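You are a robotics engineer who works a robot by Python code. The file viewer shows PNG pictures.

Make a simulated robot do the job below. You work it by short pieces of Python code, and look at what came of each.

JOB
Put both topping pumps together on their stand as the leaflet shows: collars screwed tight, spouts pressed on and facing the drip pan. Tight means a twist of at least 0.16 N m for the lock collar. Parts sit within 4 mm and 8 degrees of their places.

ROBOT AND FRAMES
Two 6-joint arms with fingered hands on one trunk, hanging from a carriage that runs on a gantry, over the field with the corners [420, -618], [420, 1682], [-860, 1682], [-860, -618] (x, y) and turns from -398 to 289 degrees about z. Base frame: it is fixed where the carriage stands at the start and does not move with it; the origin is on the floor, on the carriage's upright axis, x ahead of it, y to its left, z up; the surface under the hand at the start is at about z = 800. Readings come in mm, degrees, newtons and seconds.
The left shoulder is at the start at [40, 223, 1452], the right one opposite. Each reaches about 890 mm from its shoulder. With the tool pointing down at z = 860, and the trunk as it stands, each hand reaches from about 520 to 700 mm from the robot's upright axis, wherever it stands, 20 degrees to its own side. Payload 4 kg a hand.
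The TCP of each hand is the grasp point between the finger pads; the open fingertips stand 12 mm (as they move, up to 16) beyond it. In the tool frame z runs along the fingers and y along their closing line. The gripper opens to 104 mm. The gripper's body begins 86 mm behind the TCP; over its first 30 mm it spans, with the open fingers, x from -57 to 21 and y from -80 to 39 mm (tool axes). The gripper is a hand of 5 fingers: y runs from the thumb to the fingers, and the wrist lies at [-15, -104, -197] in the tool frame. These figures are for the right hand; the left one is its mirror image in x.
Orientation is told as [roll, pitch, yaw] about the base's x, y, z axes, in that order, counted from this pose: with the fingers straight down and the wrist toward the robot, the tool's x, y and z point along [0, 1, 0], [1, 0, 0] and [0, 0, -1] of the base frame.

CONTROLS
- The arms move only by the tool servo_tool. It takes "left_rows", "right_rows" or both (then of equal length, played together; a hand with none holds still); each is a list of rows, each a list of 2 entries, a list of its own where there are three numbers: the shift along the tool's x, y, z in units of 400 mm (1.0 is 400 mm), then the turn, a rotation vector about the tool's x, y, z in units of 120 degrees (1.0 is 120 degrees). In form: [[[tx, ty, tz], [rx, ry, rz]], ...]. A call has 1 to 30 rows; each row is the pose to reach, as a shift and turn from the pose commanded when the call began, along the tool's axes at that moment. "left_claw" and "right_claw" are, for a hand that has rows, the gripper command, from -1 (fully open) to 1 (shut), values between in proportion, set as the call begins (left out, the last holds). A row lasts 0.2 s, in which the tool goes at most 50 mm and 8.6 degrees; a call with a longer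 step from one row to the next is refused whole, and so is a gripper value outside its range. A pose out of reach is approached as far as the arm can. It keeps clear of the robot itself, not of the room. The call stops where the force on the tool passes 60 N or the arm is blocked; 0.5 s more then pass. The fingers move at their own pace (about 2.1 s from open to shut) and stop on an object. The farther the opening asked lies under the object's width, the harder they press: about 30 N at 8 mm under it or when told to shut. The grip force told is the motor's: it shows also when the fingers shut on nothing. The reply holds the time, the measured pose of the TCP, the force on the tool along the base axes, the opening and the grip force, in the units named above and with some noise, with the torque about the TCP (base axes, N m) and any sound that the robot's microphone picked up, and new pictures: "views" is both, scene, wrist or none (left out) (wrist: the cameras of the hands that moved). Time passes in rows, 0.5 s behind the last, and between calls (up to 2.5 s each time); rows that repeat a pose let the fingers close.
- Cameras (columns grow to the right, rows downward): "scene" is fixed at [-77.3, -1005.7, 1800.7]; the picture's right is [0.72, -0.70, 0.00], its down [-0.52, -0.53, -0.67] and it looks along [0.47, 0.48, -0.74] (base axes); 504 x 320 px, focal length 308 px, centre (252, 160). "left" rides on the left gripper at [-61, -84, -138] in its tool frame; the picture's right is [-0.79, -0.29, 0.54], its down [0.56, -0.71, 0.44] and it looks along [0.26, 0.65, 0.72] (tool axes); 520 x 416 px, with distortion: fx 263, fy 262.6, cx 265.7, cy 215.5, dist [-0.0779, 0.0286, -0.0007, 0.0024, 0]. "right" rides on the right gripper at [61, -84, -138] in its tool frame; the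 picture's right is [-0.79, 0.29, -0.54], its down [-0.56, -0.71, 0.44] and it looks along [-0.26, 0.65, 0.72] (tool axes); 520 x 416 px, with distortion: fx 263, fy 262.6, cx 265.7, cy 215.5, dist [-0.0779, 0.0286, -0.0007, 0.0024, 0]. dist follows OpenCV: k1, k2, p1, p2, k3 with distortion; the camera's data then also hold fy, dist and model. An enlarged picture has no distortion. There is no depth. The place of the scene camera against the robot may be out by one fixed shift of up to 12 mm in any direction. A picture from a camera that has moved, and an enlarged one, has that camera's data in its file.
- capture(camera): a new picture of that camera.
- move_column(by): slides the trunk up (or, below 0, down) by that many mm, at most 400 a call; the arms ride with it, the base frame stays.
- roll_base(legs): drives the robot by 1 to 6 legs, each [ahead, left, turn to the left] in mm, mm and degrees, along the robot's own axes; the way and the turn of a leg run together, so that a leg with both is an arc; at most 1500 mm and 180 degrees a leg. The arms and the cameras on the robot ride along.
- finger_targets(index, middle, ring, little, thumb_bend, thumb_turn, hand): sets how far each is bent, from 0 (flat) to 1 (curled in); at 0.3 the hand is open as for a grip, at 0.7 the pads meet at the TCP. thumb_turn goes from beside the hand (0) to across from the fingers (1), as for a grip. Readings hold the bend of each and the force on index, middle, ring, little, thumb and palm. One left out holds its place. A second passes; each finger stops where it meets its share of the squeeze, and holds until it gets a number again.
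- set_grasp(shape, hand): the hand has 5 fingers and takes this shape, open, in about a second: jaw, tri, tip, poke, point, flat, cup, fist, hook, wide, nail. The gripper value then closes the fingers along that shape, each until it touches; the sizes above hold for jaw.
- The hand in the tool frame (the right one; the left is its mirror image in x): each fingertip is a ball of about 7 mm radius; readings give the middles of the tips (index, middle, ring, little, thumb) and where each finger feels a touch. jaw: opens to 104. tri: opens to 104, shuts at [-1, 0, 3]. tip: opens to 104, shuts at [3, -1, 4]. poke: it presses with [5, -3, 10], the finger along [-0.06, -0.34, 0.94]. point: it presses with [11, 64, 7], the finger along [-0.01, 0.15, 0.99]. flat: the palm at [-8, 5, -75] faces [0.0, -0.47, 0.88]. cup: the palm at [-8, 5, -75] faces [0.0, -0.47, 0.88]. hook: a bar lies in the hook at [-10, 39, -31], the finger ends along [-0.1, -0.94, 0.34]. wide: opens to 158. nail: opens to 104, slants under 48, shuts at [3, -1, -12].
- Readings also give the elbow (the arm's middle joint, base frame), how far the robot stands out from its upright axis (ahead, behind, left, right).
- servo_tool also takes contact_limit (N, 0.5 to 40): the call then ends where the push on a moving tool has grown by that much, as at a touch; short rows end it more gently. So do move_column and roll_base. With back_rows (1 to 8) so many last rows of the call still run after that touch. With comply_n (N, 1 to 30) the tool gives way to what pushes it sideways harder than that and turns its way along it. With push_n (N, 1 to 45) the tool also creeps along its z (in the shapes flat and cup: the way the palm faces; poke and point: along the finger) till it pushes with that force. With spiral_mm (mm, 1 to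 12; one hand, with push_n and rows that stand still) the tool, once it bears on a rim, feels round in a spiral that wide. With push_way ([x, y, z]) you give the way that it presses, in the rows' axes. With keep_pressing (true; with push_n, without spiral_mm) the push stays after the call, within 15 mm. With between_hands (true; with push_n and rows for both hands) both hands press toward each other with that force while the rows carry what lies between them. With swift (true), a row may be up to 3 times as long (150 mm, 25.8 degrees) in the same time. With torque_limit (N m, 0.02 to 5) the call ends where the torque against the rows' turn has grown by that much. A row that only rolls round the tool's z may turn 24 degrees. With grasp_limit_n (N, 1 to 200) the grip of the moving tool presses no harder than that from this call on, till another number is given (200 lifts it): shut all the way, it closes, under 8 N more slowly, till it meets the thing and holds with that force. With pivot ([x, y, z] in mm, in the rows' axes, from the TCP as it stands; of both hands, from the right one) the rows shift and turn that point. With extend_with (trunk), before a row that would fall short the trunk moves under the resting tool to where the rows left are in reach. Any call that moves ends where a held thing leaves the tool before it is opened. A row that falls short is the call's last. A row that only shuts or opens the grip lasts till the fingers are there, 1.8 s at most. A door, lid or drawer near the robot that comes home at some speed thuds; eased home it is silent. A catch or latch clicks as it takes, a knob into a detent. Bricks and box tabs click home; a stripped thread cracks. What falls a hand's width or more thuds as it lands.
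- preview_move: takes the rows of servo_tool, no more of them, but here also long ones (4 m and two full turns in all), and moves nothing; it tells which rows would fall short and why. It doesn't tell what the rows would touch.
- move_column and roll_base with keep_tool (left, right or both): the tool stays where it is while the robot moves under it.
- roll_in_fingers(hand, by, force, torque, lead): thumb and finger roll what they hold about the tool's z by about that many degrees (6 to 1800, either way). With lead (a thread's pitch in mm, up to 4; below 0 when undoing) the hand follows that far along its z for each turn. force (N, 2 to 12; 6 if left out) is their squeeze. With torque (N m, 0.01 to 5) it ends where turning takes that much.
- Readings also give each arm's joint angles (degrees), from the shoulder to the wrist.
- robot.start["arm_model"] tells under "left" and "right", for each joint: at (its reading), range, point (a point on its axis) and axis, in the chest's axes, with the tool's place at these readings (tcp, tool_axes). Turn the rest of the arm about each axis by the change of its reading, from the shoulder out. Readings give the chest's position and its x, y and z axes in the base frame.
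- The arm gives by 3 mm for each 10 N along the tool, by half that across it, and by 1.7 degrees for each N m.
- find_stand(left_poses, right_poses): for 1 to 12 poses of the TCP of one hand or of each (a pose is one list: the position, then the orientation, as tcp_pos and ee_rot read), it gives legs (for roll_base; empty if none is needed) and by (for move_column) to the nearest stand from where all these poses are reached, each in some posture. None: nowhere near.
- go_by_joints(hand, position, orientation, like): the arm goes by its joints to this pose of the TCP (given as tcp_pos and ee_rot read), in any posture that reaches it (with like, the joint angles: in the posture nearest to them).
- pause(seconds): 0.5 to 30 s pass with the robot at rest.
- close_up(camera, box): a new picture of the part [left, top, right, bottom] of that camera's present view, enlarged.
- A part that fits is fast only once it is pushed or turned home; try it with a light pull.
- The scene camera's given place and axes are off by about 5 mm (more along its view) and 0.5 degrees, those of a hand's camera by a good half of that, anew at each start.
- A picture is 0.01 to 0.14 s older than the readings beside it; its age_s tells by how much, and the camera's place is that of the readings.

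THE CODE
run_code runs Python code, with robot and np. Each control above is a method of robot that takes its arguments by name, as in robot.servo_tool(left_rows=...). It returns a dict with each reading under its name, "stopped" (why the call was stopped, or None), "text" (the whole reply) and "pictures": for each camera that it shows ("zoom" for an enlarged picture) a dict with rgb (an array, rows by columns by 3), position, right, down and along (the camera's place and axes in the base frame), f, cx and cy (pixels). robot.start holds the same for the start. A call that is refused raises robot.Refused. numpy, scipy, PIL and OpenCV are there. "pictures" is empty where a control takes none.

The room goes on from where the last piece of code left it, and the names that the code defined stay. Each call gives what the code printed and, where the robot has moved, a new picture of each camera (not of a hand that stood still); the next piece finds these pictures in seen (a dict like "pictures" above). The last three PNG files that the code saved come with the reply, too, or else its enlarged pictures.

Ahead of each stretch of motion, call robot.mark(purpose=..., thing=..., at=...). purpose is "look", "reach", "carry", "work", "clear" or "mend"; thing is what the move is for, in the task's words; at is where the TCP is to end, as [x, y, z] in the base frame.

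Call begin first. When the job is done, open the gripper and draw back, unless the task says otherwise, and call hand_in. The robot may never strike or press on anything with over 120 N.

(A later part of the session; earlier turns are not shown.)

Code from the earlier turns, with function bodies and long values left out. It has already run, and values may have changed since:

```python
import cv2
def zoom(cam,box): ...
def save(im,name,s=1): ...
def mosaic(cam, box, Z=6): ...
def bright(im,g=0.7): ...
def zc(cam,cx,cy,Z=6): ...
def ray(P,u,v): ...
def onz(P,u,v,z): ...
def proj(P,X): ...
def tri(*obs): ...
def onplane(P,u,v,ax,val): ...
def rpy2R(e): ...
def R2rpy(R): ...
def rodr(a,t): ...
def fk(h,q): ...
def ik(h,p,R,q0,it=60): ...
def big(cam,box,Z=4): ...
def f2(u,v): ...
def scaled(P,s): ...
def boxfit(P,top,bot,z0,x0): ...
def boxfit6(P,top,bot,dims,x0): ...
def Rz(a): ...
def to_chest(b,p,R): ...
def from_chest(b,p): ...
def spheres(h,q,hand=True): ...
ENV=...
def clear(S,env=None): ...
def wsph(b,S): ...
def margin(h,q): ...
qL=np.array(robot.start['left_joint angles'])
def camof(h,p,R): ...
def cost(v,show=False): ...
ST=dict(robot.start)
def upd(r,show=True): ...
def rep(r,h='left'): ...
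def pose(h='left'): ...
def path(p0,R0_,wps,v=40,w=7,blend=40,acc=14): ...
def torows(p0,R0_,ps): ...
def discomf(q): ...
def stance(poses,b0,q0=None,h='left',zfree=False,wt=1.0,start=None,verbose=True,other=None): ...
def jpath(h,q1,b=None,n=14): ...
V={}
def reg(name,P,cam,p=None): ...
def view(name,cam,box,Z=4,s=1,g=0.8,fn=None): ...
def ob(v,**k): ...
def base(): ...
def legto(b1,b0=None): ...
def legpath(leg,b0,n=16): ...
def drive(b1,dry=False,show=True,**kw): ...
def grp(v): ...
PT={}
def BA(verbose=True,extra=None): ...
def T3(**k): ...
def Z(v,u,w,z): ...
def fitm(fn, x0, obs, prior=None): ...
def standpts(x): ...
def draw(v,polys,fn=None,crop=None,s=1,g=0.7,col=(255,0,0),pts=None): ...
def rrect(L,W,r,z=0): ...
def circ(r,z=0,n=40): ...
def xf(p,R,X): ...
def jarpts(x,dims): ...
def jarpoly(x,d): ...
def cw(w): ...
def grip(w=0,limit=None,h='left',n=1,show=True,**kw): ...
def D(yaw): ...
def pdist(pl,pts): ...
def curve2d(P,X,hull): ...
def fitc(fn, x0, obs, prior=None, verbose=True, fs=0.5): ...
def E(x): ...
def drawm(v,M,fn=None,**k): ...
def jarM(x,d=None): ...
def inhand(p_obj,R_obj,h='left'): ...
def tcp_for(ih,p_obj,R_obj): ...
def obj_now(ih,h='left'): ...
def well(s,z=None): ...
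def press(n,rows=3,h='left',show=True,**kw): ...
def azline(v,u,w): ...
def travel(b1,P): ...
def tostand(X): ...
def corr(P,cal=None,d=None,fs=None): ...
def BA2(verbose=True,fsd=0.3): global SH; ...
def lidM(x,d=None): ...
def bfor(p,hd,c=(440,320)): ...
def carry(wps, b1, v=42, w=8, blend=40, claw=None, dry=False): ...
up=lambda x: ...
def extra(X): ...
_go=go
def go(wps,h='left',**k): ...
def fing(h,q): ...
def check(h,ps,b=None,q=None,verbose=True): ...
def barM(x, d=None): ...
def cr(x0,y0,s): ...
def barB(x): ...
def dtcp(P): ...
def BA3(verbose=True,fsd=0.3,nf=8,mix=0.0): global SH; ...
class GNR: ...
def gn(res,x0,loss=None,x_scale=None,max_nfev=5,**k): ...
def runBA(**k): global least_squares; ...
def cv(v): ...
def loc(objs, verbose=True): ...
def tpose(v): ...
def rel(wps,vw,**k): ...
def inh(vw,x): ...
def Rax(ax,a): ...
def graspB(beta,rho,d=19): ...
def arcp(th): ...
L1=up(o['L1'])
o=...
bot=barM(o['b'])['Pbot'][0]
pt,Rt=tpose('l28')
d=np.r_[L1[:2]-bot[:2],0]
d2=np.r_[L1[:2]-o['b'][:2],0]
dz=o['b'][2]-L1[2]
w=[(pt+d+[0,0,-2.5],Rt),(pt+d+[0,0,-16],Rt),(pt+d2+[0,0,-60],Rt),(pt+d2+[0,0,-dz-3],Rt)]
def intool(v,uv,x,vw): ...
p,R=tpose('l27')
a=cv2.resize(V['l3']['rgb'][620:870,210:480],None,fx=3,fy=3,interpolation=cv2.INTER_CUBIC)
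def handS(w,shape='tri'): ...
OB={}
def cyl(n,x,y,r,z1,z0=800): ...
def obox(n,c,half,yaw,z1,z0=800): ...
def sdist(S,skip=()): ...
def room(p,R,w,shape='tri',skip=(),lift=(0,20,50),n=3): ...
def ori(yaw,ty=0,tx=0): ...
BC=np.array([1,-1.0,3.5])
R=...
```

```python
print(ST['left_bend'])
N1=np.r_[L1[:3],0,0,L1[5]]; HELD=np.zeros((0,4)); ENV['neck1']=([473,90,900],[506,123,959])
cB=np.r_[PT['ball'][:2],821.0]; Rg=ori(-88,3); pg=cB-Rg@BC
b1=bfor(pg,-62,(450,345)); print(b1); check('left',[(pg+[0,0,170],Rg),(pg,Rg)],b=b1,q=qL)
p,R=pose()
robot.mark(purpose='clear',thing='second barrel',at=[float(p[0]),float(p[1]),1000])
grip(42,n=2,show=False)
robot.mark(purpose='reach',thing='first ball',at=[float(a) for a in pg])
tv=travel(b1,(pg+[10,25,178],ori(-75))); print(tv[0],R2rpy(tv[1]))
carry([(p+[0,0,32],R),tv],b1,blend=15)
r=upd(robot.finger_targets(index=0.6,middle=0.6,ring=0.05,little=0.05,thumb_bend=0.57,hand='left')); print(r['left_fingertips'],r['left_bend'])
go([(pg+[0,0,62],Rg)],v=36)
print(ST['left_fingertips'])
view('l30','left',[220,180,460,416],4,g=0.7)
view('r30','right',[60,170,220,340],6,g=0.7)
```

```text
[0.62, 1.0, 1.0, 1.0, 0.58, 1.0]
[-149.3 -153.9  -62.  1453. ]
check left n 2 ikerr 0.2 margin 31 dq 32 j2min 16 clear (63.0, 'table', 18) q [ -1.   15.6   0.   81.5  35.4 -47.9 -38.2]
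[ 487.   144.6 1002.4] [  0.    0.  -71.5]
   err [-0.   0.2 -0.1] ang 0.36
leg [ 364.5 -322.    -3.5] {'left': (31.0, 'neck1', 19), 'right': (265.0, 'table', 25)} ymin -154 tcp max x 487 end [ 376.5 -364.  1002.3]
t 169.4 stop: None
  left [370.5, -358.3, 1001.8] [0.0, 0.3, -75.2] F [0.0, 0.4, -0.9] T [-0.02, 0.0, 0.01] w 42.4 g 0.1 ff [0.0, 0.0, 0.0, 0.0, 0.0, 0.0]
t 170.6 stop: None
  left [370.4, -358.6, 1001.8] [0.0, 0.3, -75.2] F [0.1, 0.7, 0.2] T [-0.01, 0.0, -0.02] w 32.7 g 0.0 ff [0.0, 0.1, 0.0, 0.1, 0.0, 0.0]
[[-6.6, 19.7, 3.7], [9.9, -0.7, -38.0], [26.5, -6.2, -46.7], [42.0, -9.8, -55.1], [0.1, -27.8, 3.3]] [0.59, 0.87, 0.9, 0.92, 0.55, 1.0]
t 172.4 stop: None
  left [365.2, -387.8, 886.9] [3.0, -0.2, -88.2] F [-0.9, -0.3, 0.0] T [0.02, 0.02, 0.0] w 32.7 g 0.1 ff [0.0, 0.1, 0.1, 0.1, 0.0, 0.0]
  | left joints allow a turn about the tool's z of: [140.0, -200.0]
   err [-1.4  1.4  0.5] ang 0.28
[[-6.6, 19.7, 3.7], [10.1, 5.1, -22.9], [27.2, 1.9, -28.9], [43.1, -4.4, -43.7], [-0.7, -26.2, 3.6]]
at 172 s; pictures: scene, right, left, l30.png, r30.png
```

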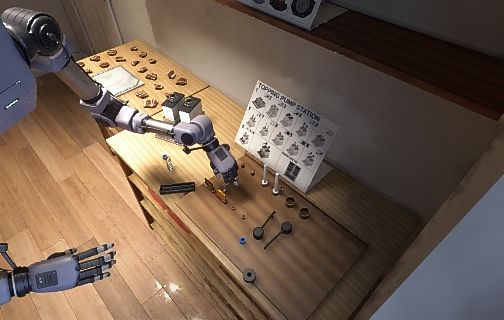

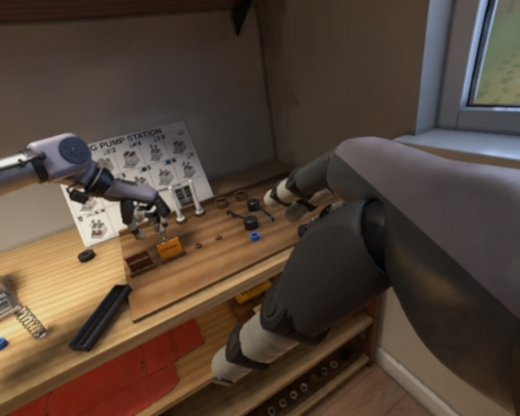

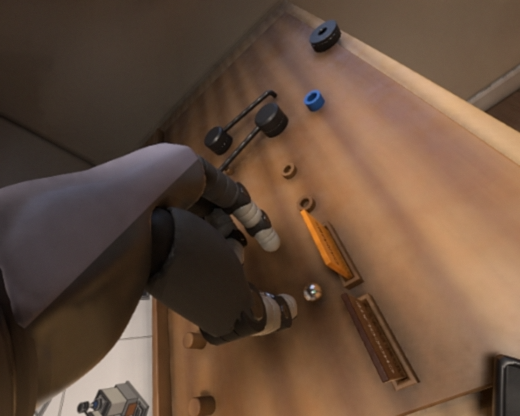

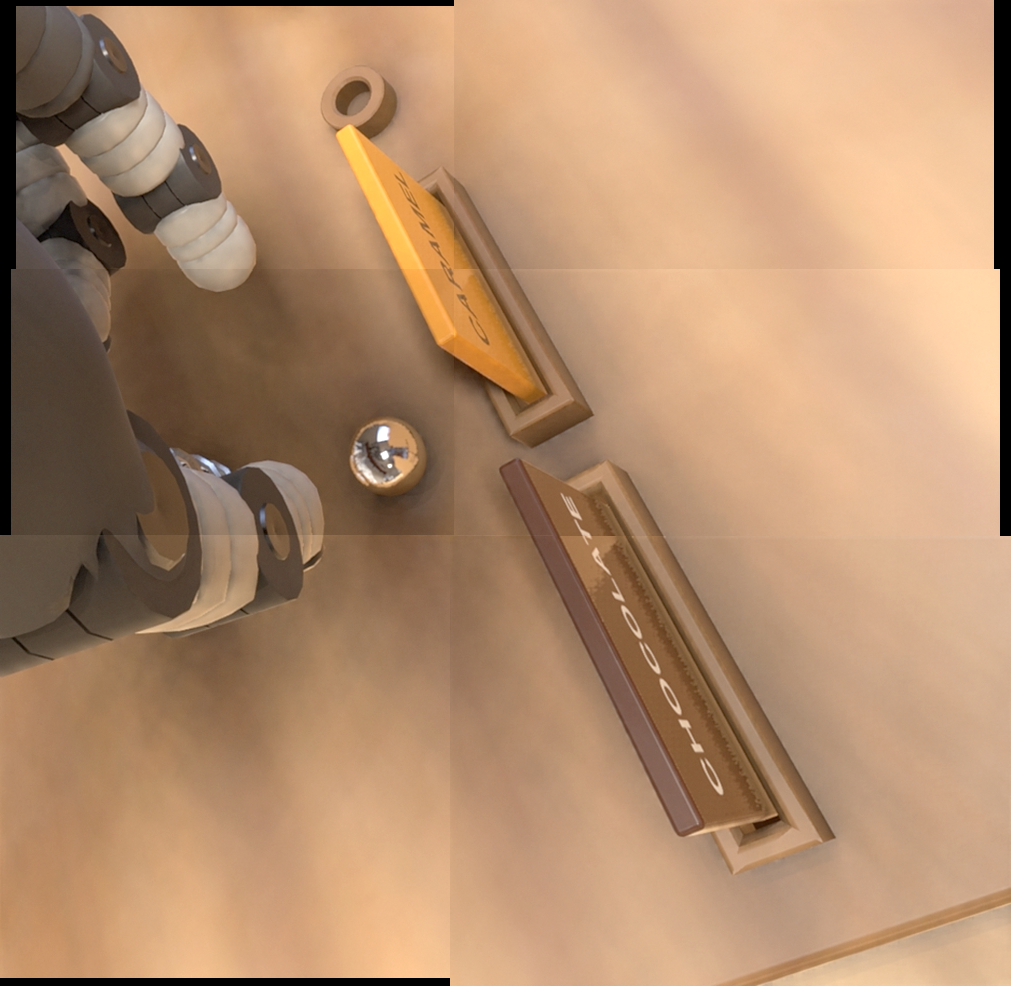

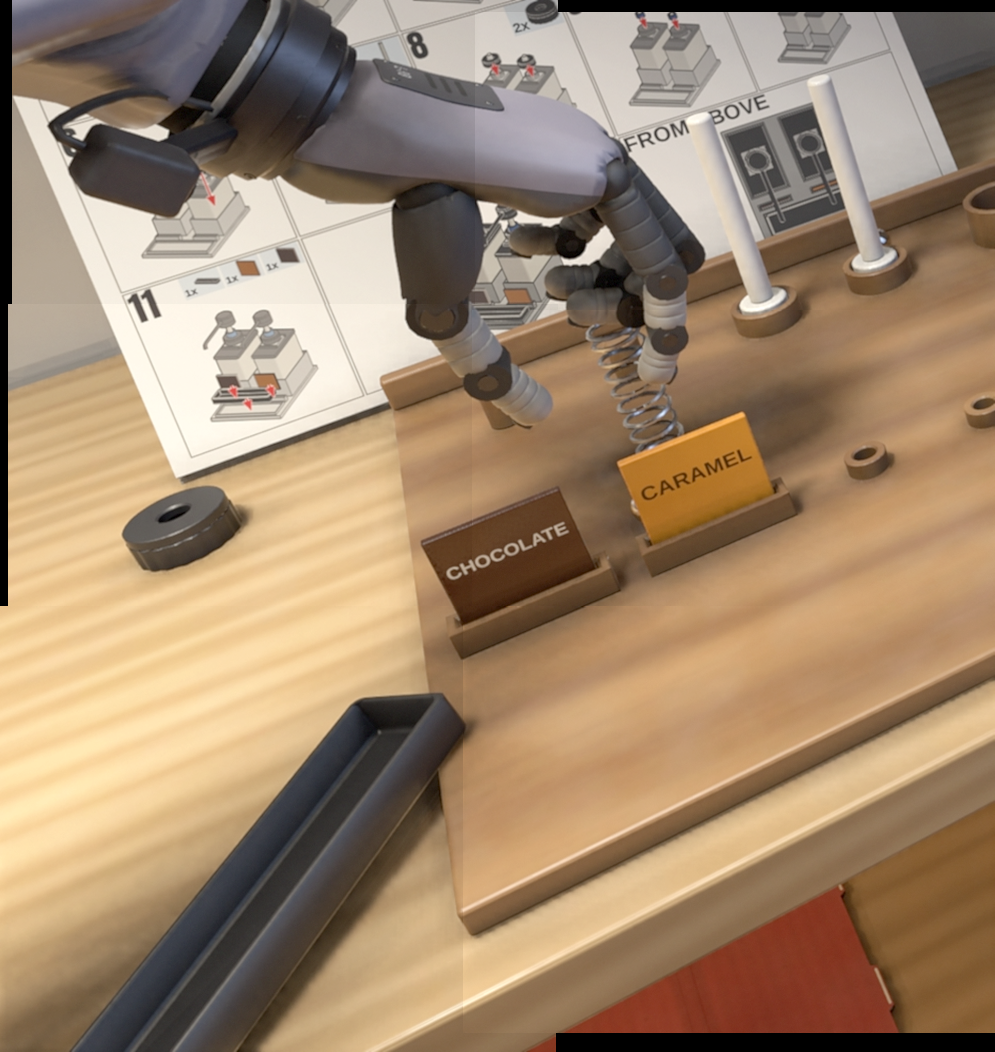

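```python
import inspect
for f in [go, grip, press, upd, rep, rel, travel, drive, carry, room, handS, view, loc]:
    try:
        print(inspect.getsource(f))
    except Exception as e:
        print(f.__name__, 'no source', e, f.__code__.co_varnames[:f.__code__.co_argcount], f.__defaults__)
print(ST.keys())
print(ST['text'] if 'text' in ST else '')
```

```text
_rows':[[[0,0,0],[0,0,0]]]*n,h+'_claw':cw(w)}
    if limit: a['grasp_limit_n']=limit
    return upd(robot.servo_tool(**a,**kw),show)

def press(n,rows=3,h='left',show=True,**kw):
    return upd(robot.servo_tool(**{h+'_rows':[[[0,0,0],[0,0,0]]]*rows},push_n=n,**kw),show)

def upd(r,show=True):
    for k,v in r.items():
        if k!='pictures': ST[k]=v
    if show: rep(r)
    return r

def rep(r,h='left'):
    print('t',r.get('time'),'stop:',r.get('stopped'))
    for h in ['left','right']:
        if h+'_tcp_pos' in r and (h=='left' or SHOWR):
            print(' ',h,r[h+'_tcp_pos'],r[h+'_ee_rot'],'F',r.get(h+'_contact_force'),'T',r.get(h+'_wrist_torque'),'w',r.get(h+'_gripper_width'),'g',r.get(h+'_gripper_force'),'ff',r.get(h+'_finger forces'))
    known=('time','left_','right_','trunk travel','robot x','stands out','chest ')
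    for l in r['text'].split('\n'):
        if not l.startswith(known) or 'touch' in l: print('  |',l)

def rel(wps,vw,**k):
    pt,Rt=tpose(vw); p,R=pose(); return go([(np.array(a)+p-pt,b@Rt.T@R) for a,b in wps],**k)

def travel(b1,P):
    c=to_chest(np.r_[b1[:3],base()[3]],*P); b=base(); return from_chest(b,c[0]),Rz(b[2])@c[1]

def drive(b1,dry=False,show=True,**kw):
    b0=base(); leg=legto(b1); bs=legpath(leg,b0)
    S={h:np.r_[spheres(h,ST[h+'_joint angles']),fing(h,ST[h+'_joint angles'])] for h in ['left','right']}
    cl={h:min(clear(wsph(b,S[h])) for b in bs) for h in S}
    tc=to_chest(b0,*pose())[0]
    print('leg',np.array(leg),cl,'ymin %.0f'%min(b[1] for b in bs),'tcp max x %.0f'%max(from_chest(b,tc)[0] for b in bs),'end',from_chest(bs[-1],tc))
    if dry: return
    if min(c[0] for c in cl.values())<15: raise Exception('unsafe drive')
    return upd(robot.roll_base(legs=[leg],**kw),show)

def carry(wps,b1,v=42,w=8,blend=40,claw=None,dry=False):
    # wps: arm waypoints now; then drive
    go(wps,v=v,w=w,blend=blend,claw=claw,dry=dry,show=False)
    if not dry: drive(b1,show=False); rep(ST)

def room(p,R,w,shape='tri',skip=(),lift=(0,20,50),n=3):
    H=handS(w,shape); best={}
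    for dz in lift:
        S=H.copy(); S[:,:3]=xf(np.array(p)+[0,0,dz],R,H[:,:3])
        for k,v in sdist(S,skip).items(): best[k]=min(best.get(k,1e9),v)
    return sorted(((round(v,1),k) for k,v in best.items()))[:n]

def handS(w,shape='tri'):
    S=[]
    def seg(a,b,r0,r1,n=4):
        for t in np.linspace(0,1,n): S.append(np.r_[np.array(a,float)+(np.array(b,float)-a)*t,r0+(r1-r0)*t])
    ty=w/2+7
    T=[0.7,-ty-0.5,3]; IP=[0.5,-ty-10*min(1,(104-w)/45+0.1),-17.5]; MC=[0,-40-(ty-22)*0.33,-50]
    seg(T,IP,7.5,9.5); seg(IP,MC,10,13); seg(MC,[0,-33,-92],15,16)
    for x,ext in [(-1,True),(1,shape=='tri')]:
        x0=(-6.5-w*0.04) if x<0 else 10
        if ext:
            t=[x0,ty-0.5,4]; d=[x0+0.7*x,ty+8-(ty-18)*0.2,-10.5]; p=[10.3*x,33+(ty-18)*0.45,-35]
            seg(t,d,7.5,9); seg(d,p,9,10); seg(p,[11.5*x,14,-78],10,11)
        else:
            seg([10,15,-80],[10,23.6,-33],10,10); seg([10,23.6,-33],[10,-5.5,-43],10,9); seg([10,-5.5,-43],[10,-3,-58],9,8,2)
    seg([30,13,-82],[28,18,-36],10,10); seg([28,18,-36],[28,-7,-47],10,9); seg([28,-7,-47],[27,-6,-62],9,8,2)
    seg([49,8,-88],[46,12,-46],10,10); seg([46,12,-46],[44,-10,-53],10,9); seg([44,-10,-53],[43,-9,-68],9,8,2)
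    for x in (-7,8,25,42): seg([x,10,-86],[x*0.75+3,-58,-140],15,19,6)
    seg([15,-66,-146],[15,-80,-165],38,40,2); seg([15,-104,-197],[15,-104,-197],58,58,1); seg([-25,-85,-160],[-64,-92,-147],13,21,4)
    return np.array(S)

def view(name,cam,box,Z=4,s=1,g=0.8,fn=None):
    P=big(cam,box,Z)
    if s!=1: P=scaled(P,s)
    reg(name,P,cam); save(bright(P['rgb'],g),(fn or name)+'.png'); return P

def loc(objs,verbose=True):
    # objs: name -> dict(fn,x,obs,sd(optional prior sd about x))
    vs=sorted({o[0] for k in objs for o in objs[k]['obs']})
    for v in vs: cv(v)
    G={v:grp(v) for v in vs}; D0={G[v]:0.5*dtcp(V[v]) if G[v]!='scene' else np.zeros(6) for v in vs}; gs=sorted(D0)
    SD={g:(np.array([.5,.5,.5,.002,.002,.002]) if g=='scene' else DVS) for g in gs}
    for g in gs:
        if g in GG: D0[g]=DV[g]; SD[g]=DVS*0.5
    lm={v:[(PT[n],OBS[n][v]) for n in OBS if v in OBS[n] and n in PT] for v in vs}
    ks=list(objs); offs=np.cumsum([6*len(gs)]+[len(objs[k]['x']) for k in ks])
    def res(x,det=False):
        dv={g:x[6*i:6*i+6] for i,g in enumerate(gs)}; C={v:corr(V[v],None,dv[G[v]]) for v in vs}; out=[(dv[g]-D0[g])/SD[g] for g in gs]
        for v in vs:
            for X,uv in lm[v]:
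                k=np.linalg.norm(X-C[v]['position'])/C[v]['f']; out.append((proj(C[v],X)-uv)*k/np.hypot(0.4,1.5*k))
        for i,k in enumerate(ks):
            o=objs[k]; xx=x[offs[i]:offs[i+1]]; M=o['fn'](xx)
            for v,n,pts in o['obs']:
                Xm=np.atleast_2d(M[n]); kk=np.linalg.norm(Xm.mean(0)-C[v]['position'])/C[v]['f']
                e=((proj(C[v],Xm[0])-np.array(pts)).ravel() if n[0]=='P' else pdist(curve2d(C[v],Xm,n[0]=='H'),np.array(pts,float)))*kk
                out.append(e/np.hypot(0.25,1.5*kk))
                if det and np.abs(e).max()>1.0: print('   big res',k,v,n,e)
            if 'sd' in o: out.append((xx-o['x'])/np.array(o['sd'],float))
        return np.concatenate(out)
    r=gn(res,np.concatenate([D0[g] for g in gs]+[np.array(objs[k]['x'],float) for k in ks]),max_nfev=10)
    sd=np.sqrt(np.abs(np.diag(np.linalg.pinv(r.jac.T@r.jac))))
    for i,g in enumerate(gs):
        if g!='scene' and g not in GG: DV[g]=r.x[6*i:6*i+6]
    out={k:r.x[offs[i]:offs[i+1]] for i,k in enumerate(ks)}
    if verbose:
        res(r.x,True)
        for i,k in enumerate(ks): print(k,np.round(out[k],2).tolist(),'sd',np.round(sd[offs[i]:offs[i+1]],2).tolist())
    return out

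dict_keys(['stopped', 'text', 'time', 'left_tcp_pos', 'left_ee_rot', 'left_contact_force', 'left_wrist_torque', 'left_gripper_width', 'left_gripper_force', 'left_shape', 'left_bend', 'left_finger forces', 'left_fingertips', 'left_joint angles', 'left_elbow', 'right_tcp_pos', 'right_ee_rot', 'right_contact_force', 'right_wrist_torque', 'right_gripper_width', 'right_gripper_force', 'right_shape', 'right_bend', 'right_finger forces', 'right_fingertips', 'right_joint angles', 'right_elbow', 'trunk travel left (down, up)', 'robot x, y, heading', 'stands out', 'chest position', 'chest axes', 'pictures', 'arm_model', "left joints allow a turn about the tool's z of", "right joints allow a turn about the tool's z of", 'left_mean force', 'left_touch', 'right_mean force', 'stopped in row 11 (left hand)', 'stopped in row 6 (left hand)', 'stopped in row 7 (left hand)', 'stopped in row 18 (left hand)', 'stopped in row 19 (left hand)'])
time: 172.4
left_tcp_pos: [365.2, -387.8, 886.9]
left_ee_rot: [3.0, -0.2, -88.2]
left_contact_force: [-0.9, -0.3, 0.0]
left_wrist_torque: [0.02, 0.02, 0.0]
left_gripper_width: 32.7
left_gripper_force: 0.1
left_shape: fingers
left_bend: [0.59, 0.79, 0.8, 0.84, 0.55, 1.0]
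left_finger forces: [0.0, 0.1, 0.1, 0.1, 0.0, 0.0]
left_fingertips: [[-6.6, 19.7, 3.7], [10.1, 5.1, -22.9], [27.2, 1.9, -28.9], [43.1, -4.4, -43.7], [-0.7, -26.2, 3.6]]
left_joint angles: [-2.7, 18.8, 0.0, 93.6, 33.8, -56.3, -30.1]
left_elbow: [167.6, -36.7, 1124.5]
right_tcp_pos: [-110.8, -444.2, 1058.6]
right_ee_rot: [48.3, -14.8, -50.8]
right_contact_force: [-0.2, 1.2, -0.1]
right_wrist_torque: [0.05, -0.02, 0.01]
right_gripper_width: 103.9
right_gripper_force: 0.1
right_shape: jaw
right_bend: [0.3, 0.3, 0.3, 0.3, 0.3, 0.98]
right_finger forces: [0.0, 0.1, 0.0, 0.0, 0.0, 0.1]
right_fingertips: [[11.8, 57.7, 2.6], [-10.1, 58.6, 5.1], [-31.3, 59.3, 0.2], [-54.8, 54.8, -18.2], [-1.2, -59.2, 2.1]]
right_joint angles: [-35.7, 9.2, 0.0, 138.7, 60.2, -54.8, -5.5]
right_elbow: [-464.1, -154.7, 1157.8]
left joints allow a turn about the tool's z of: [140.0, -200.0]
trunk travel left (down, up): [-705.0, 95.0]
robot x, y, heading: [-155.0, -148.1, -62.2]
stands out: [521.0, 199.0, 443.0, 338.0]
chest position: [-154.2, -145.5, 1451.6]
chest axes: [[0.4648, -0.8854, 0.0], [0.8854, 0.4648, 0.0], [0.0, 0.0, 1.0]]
at 172 s; pictures: none, as the robot has not moved
```

```python
save(bright(V['l30']['rgb'],0.8),'a.png'); save(bright(V['r30']['rgb'],0.8),'b.png')
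r=robot.capture('scene'); save(cv2.resize(r['pictures']['scene']['rgb'],None,fx=2,fy=2),'c.png')
print(pg,cB,R2rpy(Rg)); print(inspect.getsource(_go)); print(OB)
```

```text
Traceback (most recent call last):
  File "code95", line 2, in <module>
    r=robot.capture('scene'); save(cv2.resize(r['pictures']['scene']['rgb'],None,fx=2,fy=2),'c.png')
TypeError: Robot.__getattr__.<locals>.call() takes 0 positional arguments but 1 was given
at 172 s; pictures: a.png, b.png
```

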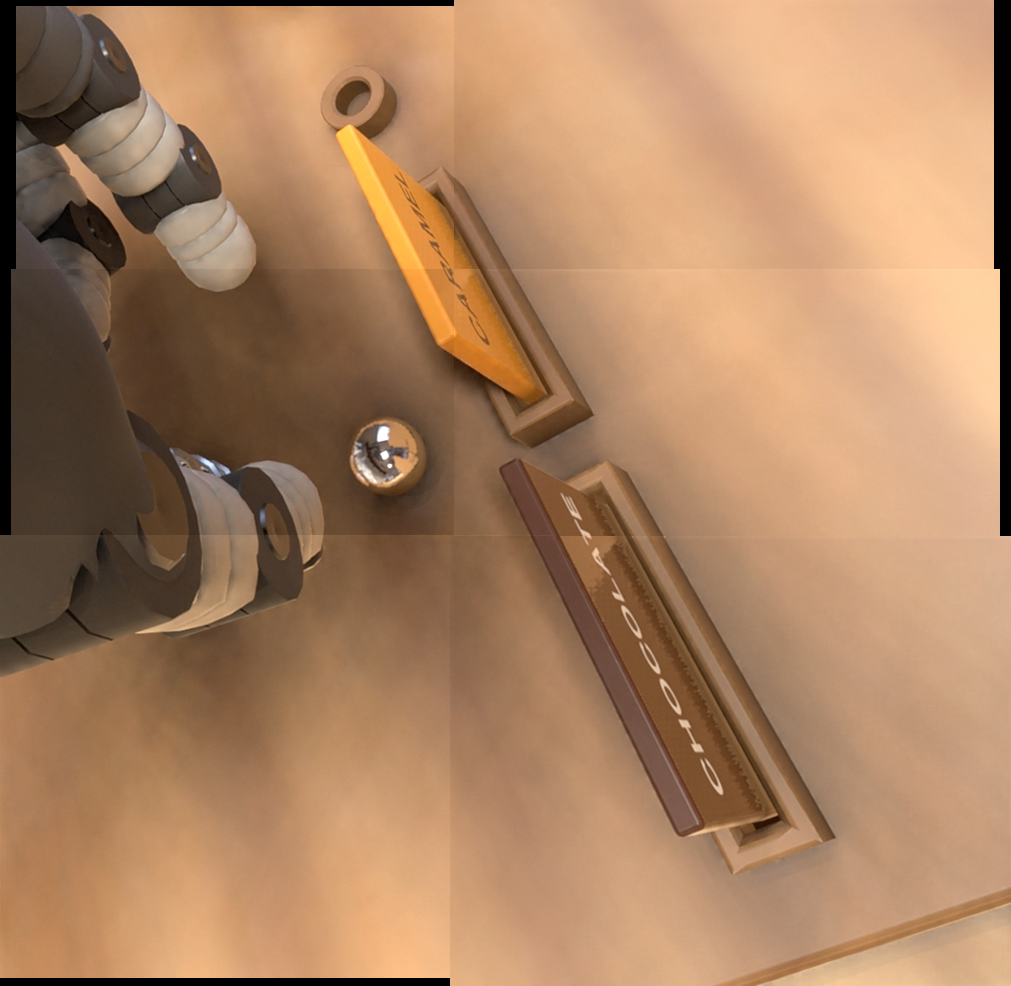

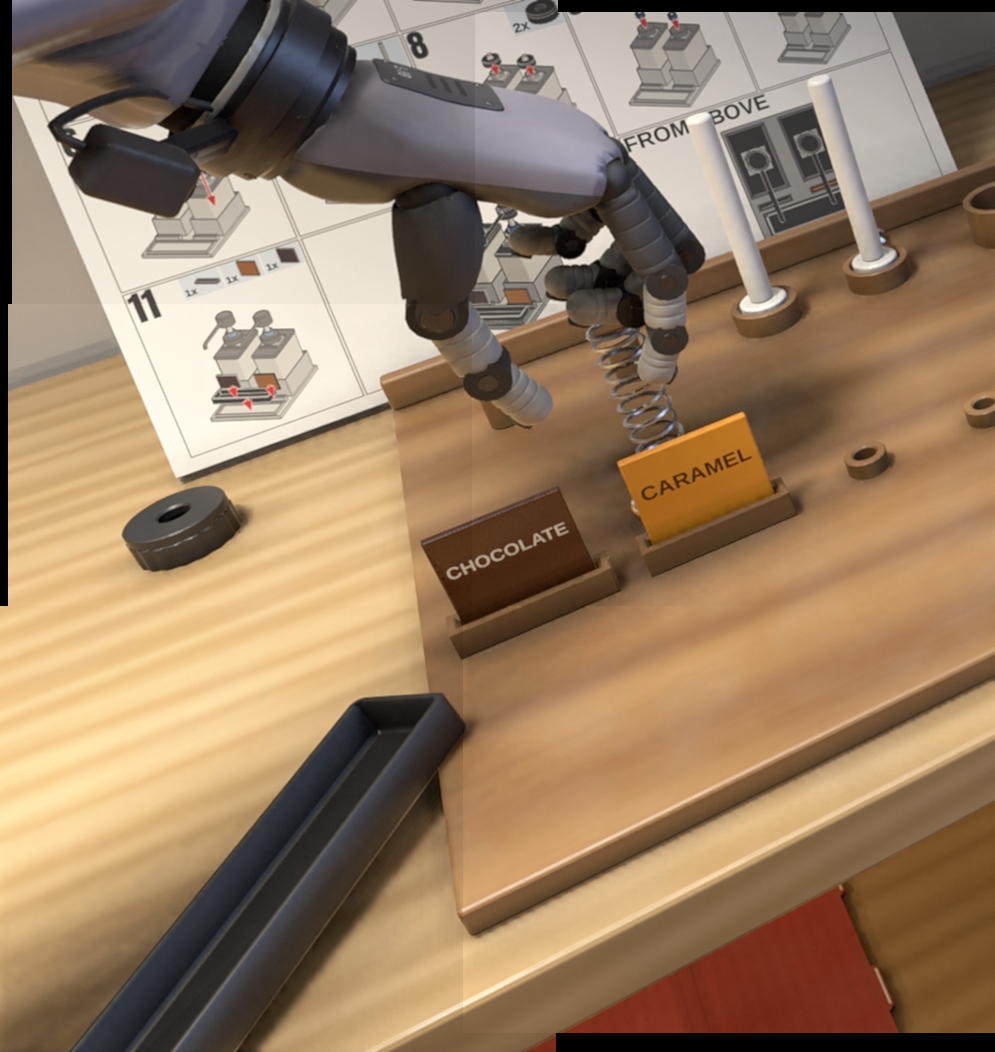

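```python
r=robot.capture(camera='right'); print(r['text'][:1500]); save(cv2.resize(r['pictures']['right']['rgb'],None,fx=2,fy=2),'c.png')
print(pg,cB,R2rpy(Rg)); print(OB)
```

```text
taken
[ 366.6 -389.2  824.4] [ 367.8 -388.2  821. ] [  3.   0. -88.]
{'leaflet': ('l',), 'spring2': ('c', 417.7, -401.1, 12, 800, 882), 'spring1': ('c', 287.7, -123.8, 12, 800, 870), 'ring1': ('c', 306, -56, 10.5, 800, 815), 'ring2': ('c', 270.5, -598, 10.5, 800, 828), 'rod1': ('c', 510.1, -472.8, 6, 800, 926), 'rod2': ('c', 510.3, -532.7, 6, 800, 926), 'h1': ('c', 510.1, -472.8, 17.5, 800, 824), 'h2': ('c', 510.3, -532.7, 17.5, 800, 824), 'peg1': ('c', 510, -343, 7.5, 800, 832), 'peg2': ('c', 510, -403, 7.5, 800, 832), 'bh1': ('c', np.float64(510.50057561471027), np.float64(-607.4711701462452), 22, 800, 834), 'bh2': ('c', np.float64(511.96865092364595), np.float64(-677.0123289006995), 22, 800, 834), 'rail': ('b', array([ 569.3, -603. ]), array([  4.2, 310. ]), 0, 800, 827.5), 'choc': ('b', array([ 338.5, -335. ]), array([ 3. , 25.5]), 0, 800, 862), 'car': ('b', array([ 334. , -408.5]), array([ 3. , 25.5]), 0, 800, 863), 'chH': ('b', array([ 335., -335.]), array([ 7.5, 31. ]), 0, 800, 824), 'caH': ('b', array([ 335., -408.]), array([ 7.5, 31. ]), 0, 800, 824), 'seat1': ('c', 340.5, -473, 8.5, 800, 820), 'seat2': ('c', 340.5, -528, 8.5, 800, 820), 'collar1': ('c', 533, -200, 22.5, 800, 817), 'collar2': ('c', 201, -703, 22.5, 800, 830), 'sp1': ('c', 329.8, -616.5, 19.5, 800, 838), 'sp2': ('c', 415, -672.5, 19.5, 800, 838)}
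at 172 s; pictures: c.png
```

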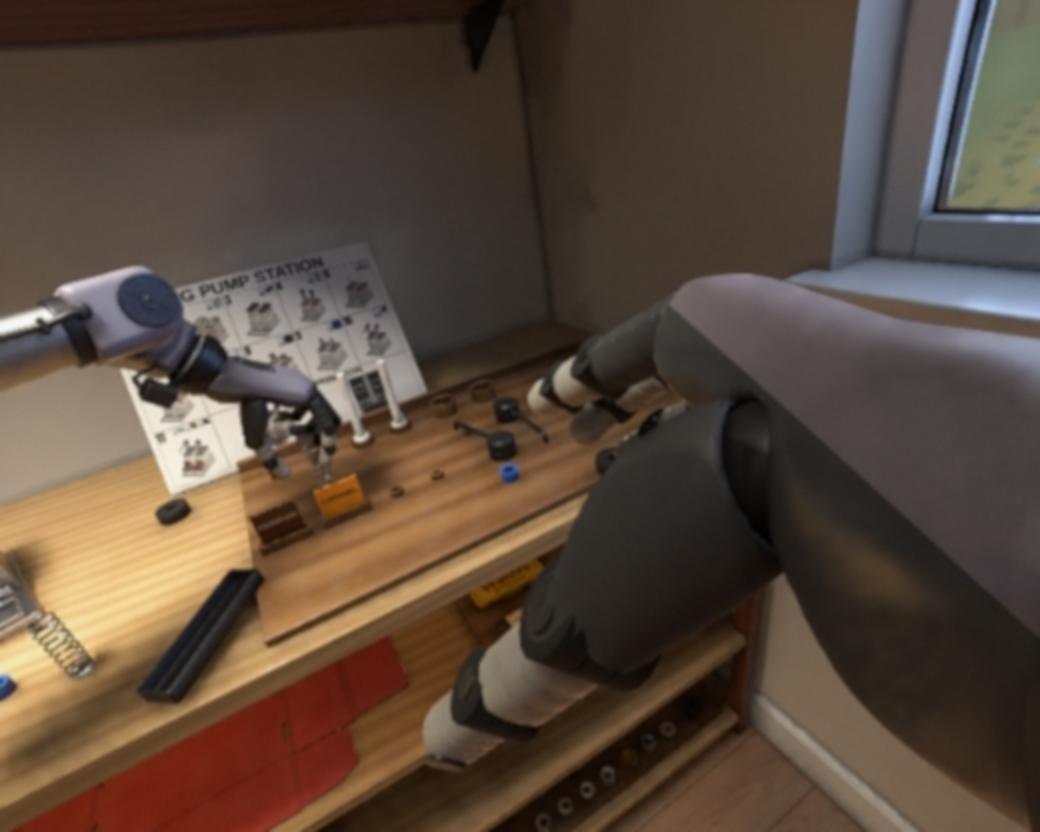

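```python
r=upd(robot.finger_targets(hand='left',middle=.6,ring=.05,little=.05)); print(r['left_bend'],r['left_fingertips'])
```

```text
t 173.7 stop: None
  left [365.3, -387.7, 887.0] [3.0, -0.1, -88.1] F [-0.4, 0.0, 0.4] T [0.0, 0.0, 0.0] w 32.4 g 0.1 ff [0.0, 0.0, 0.1, 0.0, 0.0, 0.1]
[0.59, 0.76, 0.74, 0.79, 0.57, 1.0] [[-6.6, 19.7, 3.7], [10.4, 6.7, -17.2], [27.0, 12.7, -21.3], [43.7, 2.5, -36.8], [-0.7, -26.2, 3.6]]
at 174 s; pictures: scene
```

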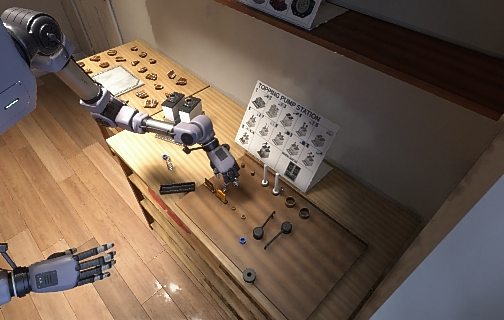

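```python
r=upd(robot.servo_tool(left_rows=[[[0,0,0],[0,0,0]]],grasp_limit_n=12)); print(r['left_bend'],r['left_fingertips'],r['left_shape'])
```

```text
t 174.4 stop: None
  left [365.3, -387.7, 887.0] [3.0, -0.1, -88.1] F [0.3, 0.0, -0.3] T [0.01, -0.02, 0.02] w 32.3 g 0.1 ff [0.0, 0.1, 0.0, 0.0, 0.0, 0.0]
  | left joints allow a turn about the tool's z of: [140.0, -200.0]
[0.59, 0.75, 0.67, 0.74, 0.57, 1.0] [[-6.6, 19.7, 3.7], [10.3, 7.8, -11.8], [28.5, 21.9, -15.5], [46.3, 11.1, -31.5], [-0.7, -26.2, 3.6]] fingers
at 174 s; pictures: scene
```

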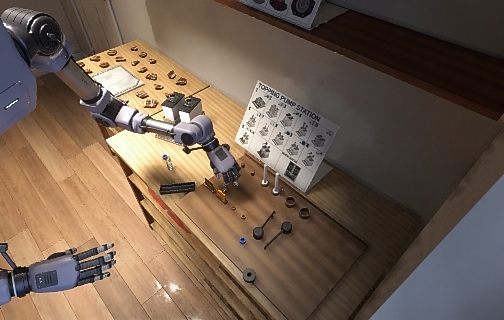

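```python
r=upd(robot.pause(seconds=2.0)); print(r['left_bend'],r['left_fingertips'],r['left_shape'])
```

```text
t 176.4 stop: None
  left [365.3, -387.7, 887.0] [3.0, -0.1, -88.1] F [-0.4, 0.8, 0.1] T [0.02, -0.02, -0.03] w 32.6 g 0.0 ff [0.1, 0.0, 0.0, 0.0, 0.0, 0.0]
[0.59, 0.66, 0.33, 0.47, 0.55, 1.0] [[-6.6, 19.7, 3.7], [10.6, 16.2, 0.3], [30.7, 57.2, -11.0], [51.5, 40.9, -24.9], [0.1, -26.7, 3.1]] fingers
at 176 s; pictures: scene
```

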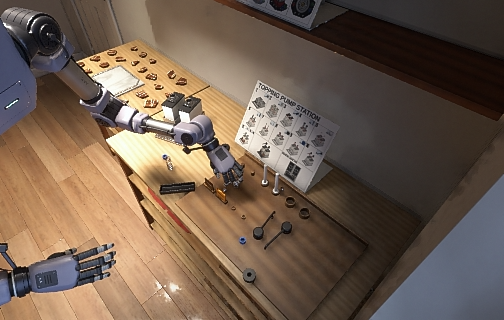

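```python
print(Z('l30',388,456,821.0), tpose('l30')[0], pose()[0])
print('seat1',Z('l30',352,96,820))
p,R=pose(); 
sp=R.T@(np.array([417.7,-401.1,881])-pg); print('spring top in tool at grip',sp)
P=view('l31','left',[60,40,400,380],Z=3)
P=view('r31','right',[100,130,220,270],Z=6)
```

```text
[ 365.8 -386.9  821. ] [ 364.5 -388.5  886.9] [ 365.3 -387.7  887. ]
seat1 [ 338.1 -472.5  820. ]
spring top in tool at grip [ 53.5  13.7 -53.8]
at 176 s; pictures: l31.png, r31.png
```

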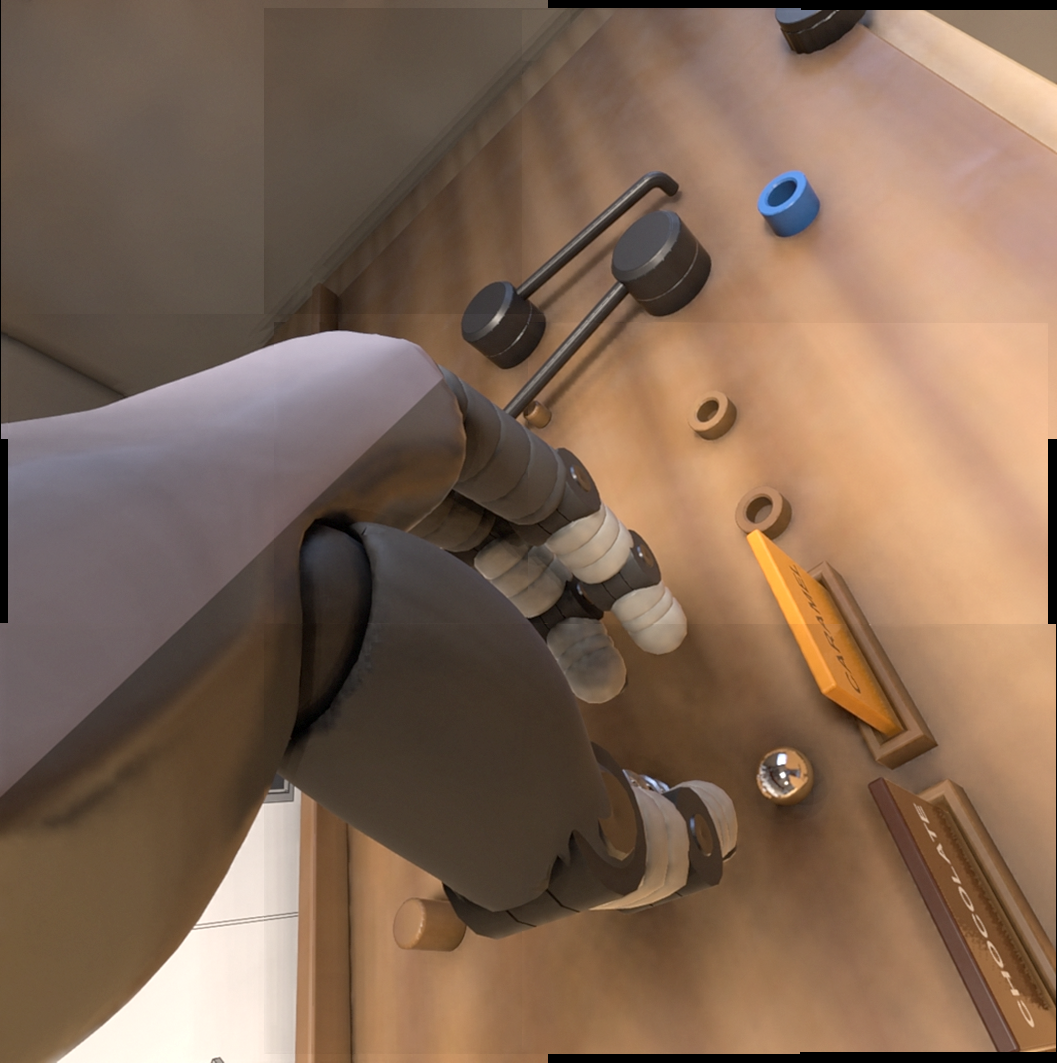

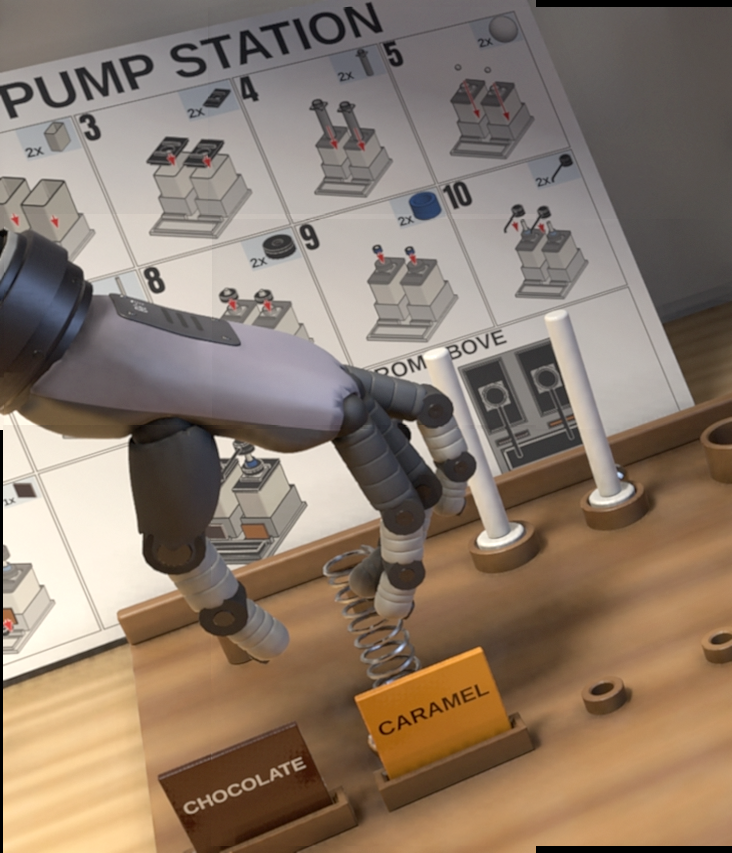

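```python
P=view('l32','left',[255,230,342,317],Z=6,s=2)
print(P['rgb'].shape, Z('l31',785,775,821), tpose('l31')[0])
```

```text
(1050, 1050, 3) [ 365.8 -387.1  821. ] [ 364.6 -388.4  887. ]
at 176 s; pictures: l32.png
```

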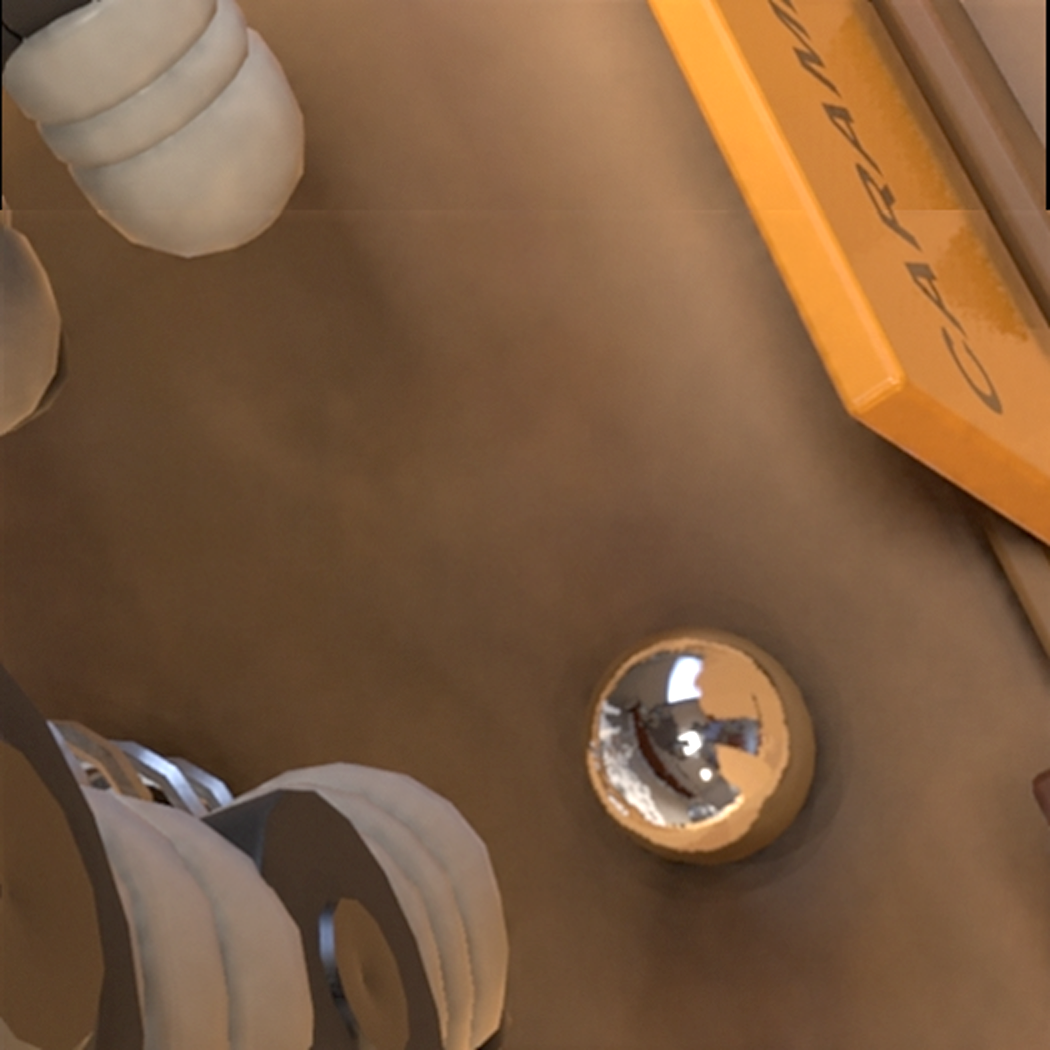

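```python
cB=Z('l32',701,746,821.0); pt,Rt=tpose('l32'); print(cB,pt)
pgv=cB-Rg@np.array(BC); print(pgv)
r=rel([(pgv+[0,0,14],Rg)],'l32',v=8,contact_limit=2.5); print(r['left_bend'],r['left_fingertips'])
P=view('l33','left',[200,150,374,324],Z=6)
P=view('r33','right',[100,150,220,270],Z=6)
```

```text
[ 365.8 -386.8  821. ] [ 364.6 -388.4  887. ]
[ 364.7 -387.9  824.4]
t 178.9 stop: None
  left [365.2, -388.2, 838.0] [3.0, -0.2, -88.1] F [0.0, 0.0, -0.2] T [0.0, 0.0, 0.02] w 32.6 g 0.1 ff [0.1, 0.0, 0.0, 0.0, 0.0, 0.1]
  | left joints allow a turn about the tool's z of: [90.0, -180.0]
   err [-0.2 -1.  -0.4] ang 0.28
[0.59, 0.6, 0.19, 0.34, 0.54, 1.0] [[-6.6, 19.7, 3.7], [10.0, 19.6, 3.8], [32.9, 75.0, -10.0], [55.4, 53.6, -24.2], [0.1, -26.7, 3.1]]
at 179 s; pictures: scene, left, l33.png, r33.png
```

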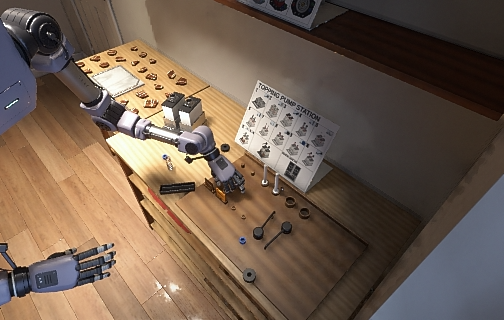

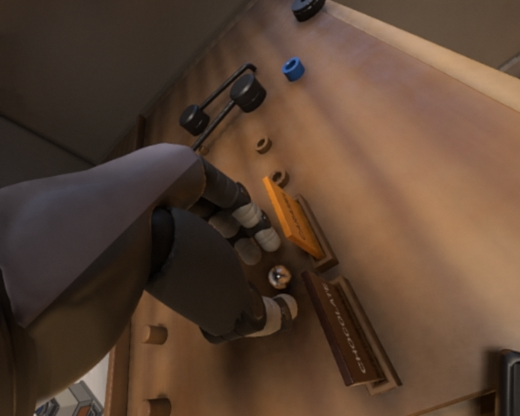

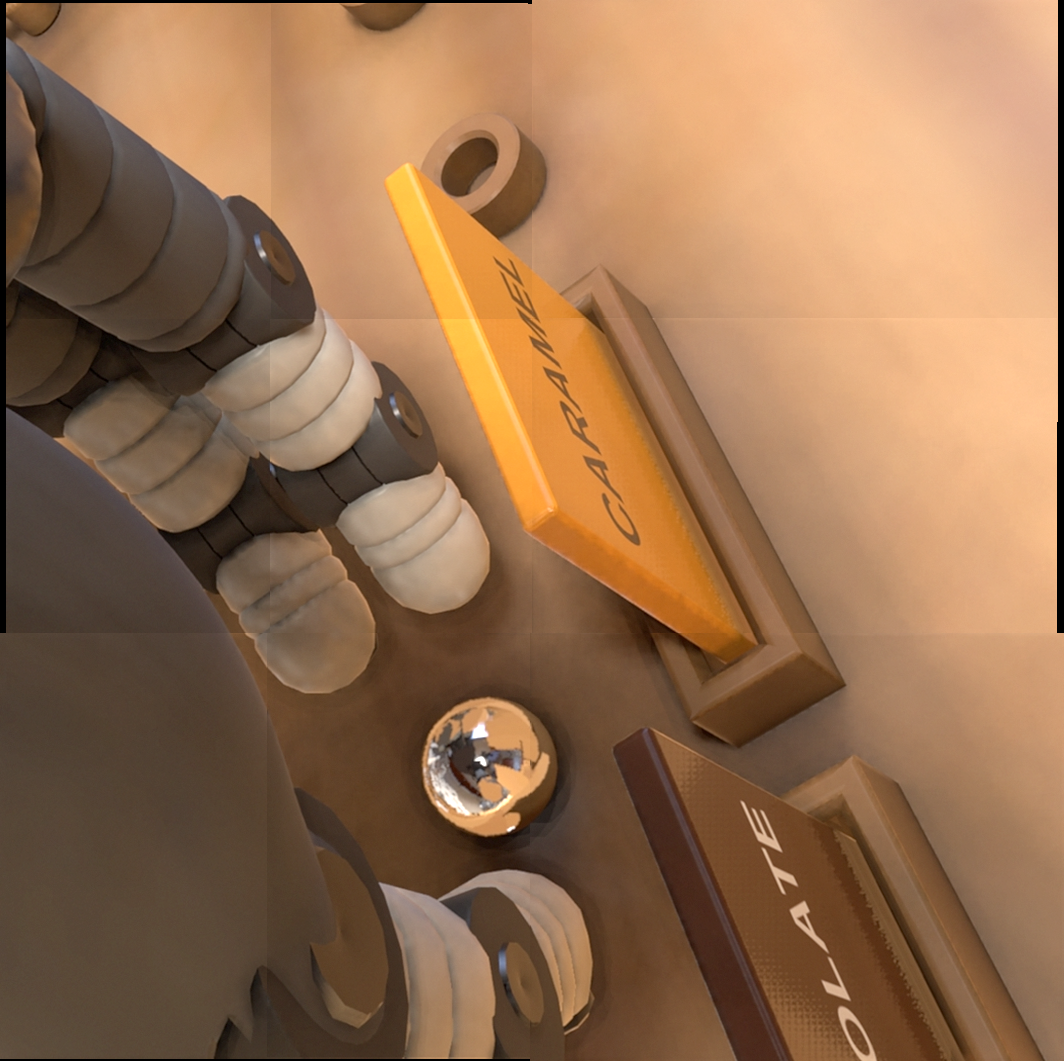

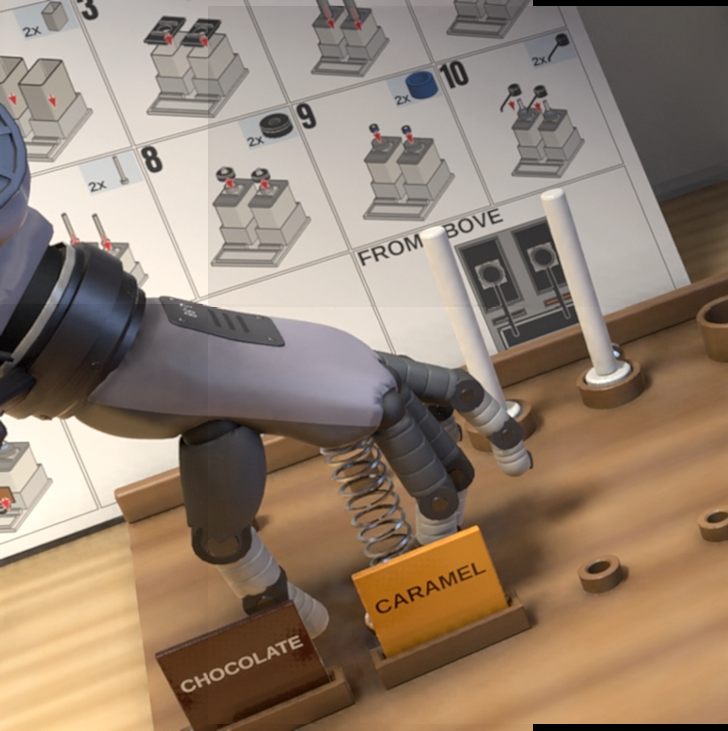

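```python
cB=Z('l33',490,767,821.0); pt,Rt=tpose('l33'); print(cB,pt, Rt.T@(cB-pt))
pgv=cB-Rg@np.array([1.0,-1.5,3.5]); print(pgv)
r=rel([(pgv,Rg)],'l33',v=5,contact_limit=2.5); print(r['left_bend'],r['left_fingertips'])
if not r['stopped']:
    r=upd(robot.finger_targets(hand='left',index=.7,middle=.7,thumb_bend=.7)); print(r['left_bend'],r['left_fingertips'])
P=view('l34','left',[200,150,374,324],Z=6)
```

```text
[ 367.1 -388.2  821. ] [ 365.5 -388.5  838. ] [ 0.7 -0.3 17. ]
[ 365.9 -389.8  824.4]
t 180.7 stop: None
  left [365.8, -387.0, 825.3] [3.3, 0.1, -87.6] F [-0.6, -0.5, 2.9] T [-0.04, 0.04, -0.01] w 32.3 g 0.9 ff [2.1, 0.0, 0.1, 0.0, 0.0, 0.0]
  | left_touch: [[-11.3, 20.9, 12.2], -, -, -, -]
  | left joints allow a turn about the tool's z of: [80.0, -170.0]
   err [0.2 2.5 0.8] ang 0.51
[0.6, 0.6, 0.1, 0.16, 0.52, 1.0] [[-6.6, 19.7, 3.7], [10.0, 19.6, 3.8], [33.8, 86.4, -14.9], [57.3, 66.3, -28.1], [0.1, -26.7, 3.1]]
t 182.1 stop: None
  left [367.2, -390.5, 824.1] [3.2, 0.2, -87.6] F [-0.1, 0.1, 5.0] T [-0.04, -0.01, 0.01] w 10.4 g 7.5 ff [1.4, 8.2, 0.1, 0.0, 5.0, 0.0]
  | left_touch: [[-4.4, 10.4, 5.4], [5.6, 9.3, 10.9], -, -, [-1.9, -5.3, 4.6]]
[0.64, 0.65, 0.05, 0.03, 0.69, 1.0] [[-7.3, 15.0, 3.9], [9.5, 11.1, 6.2], [33.9, 91.8, -17.6], [58.4, 72.2, -32.7], [-3.8, -9.8, 2.5]]
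at 182 s; pictures: scene, left, l34.png
```

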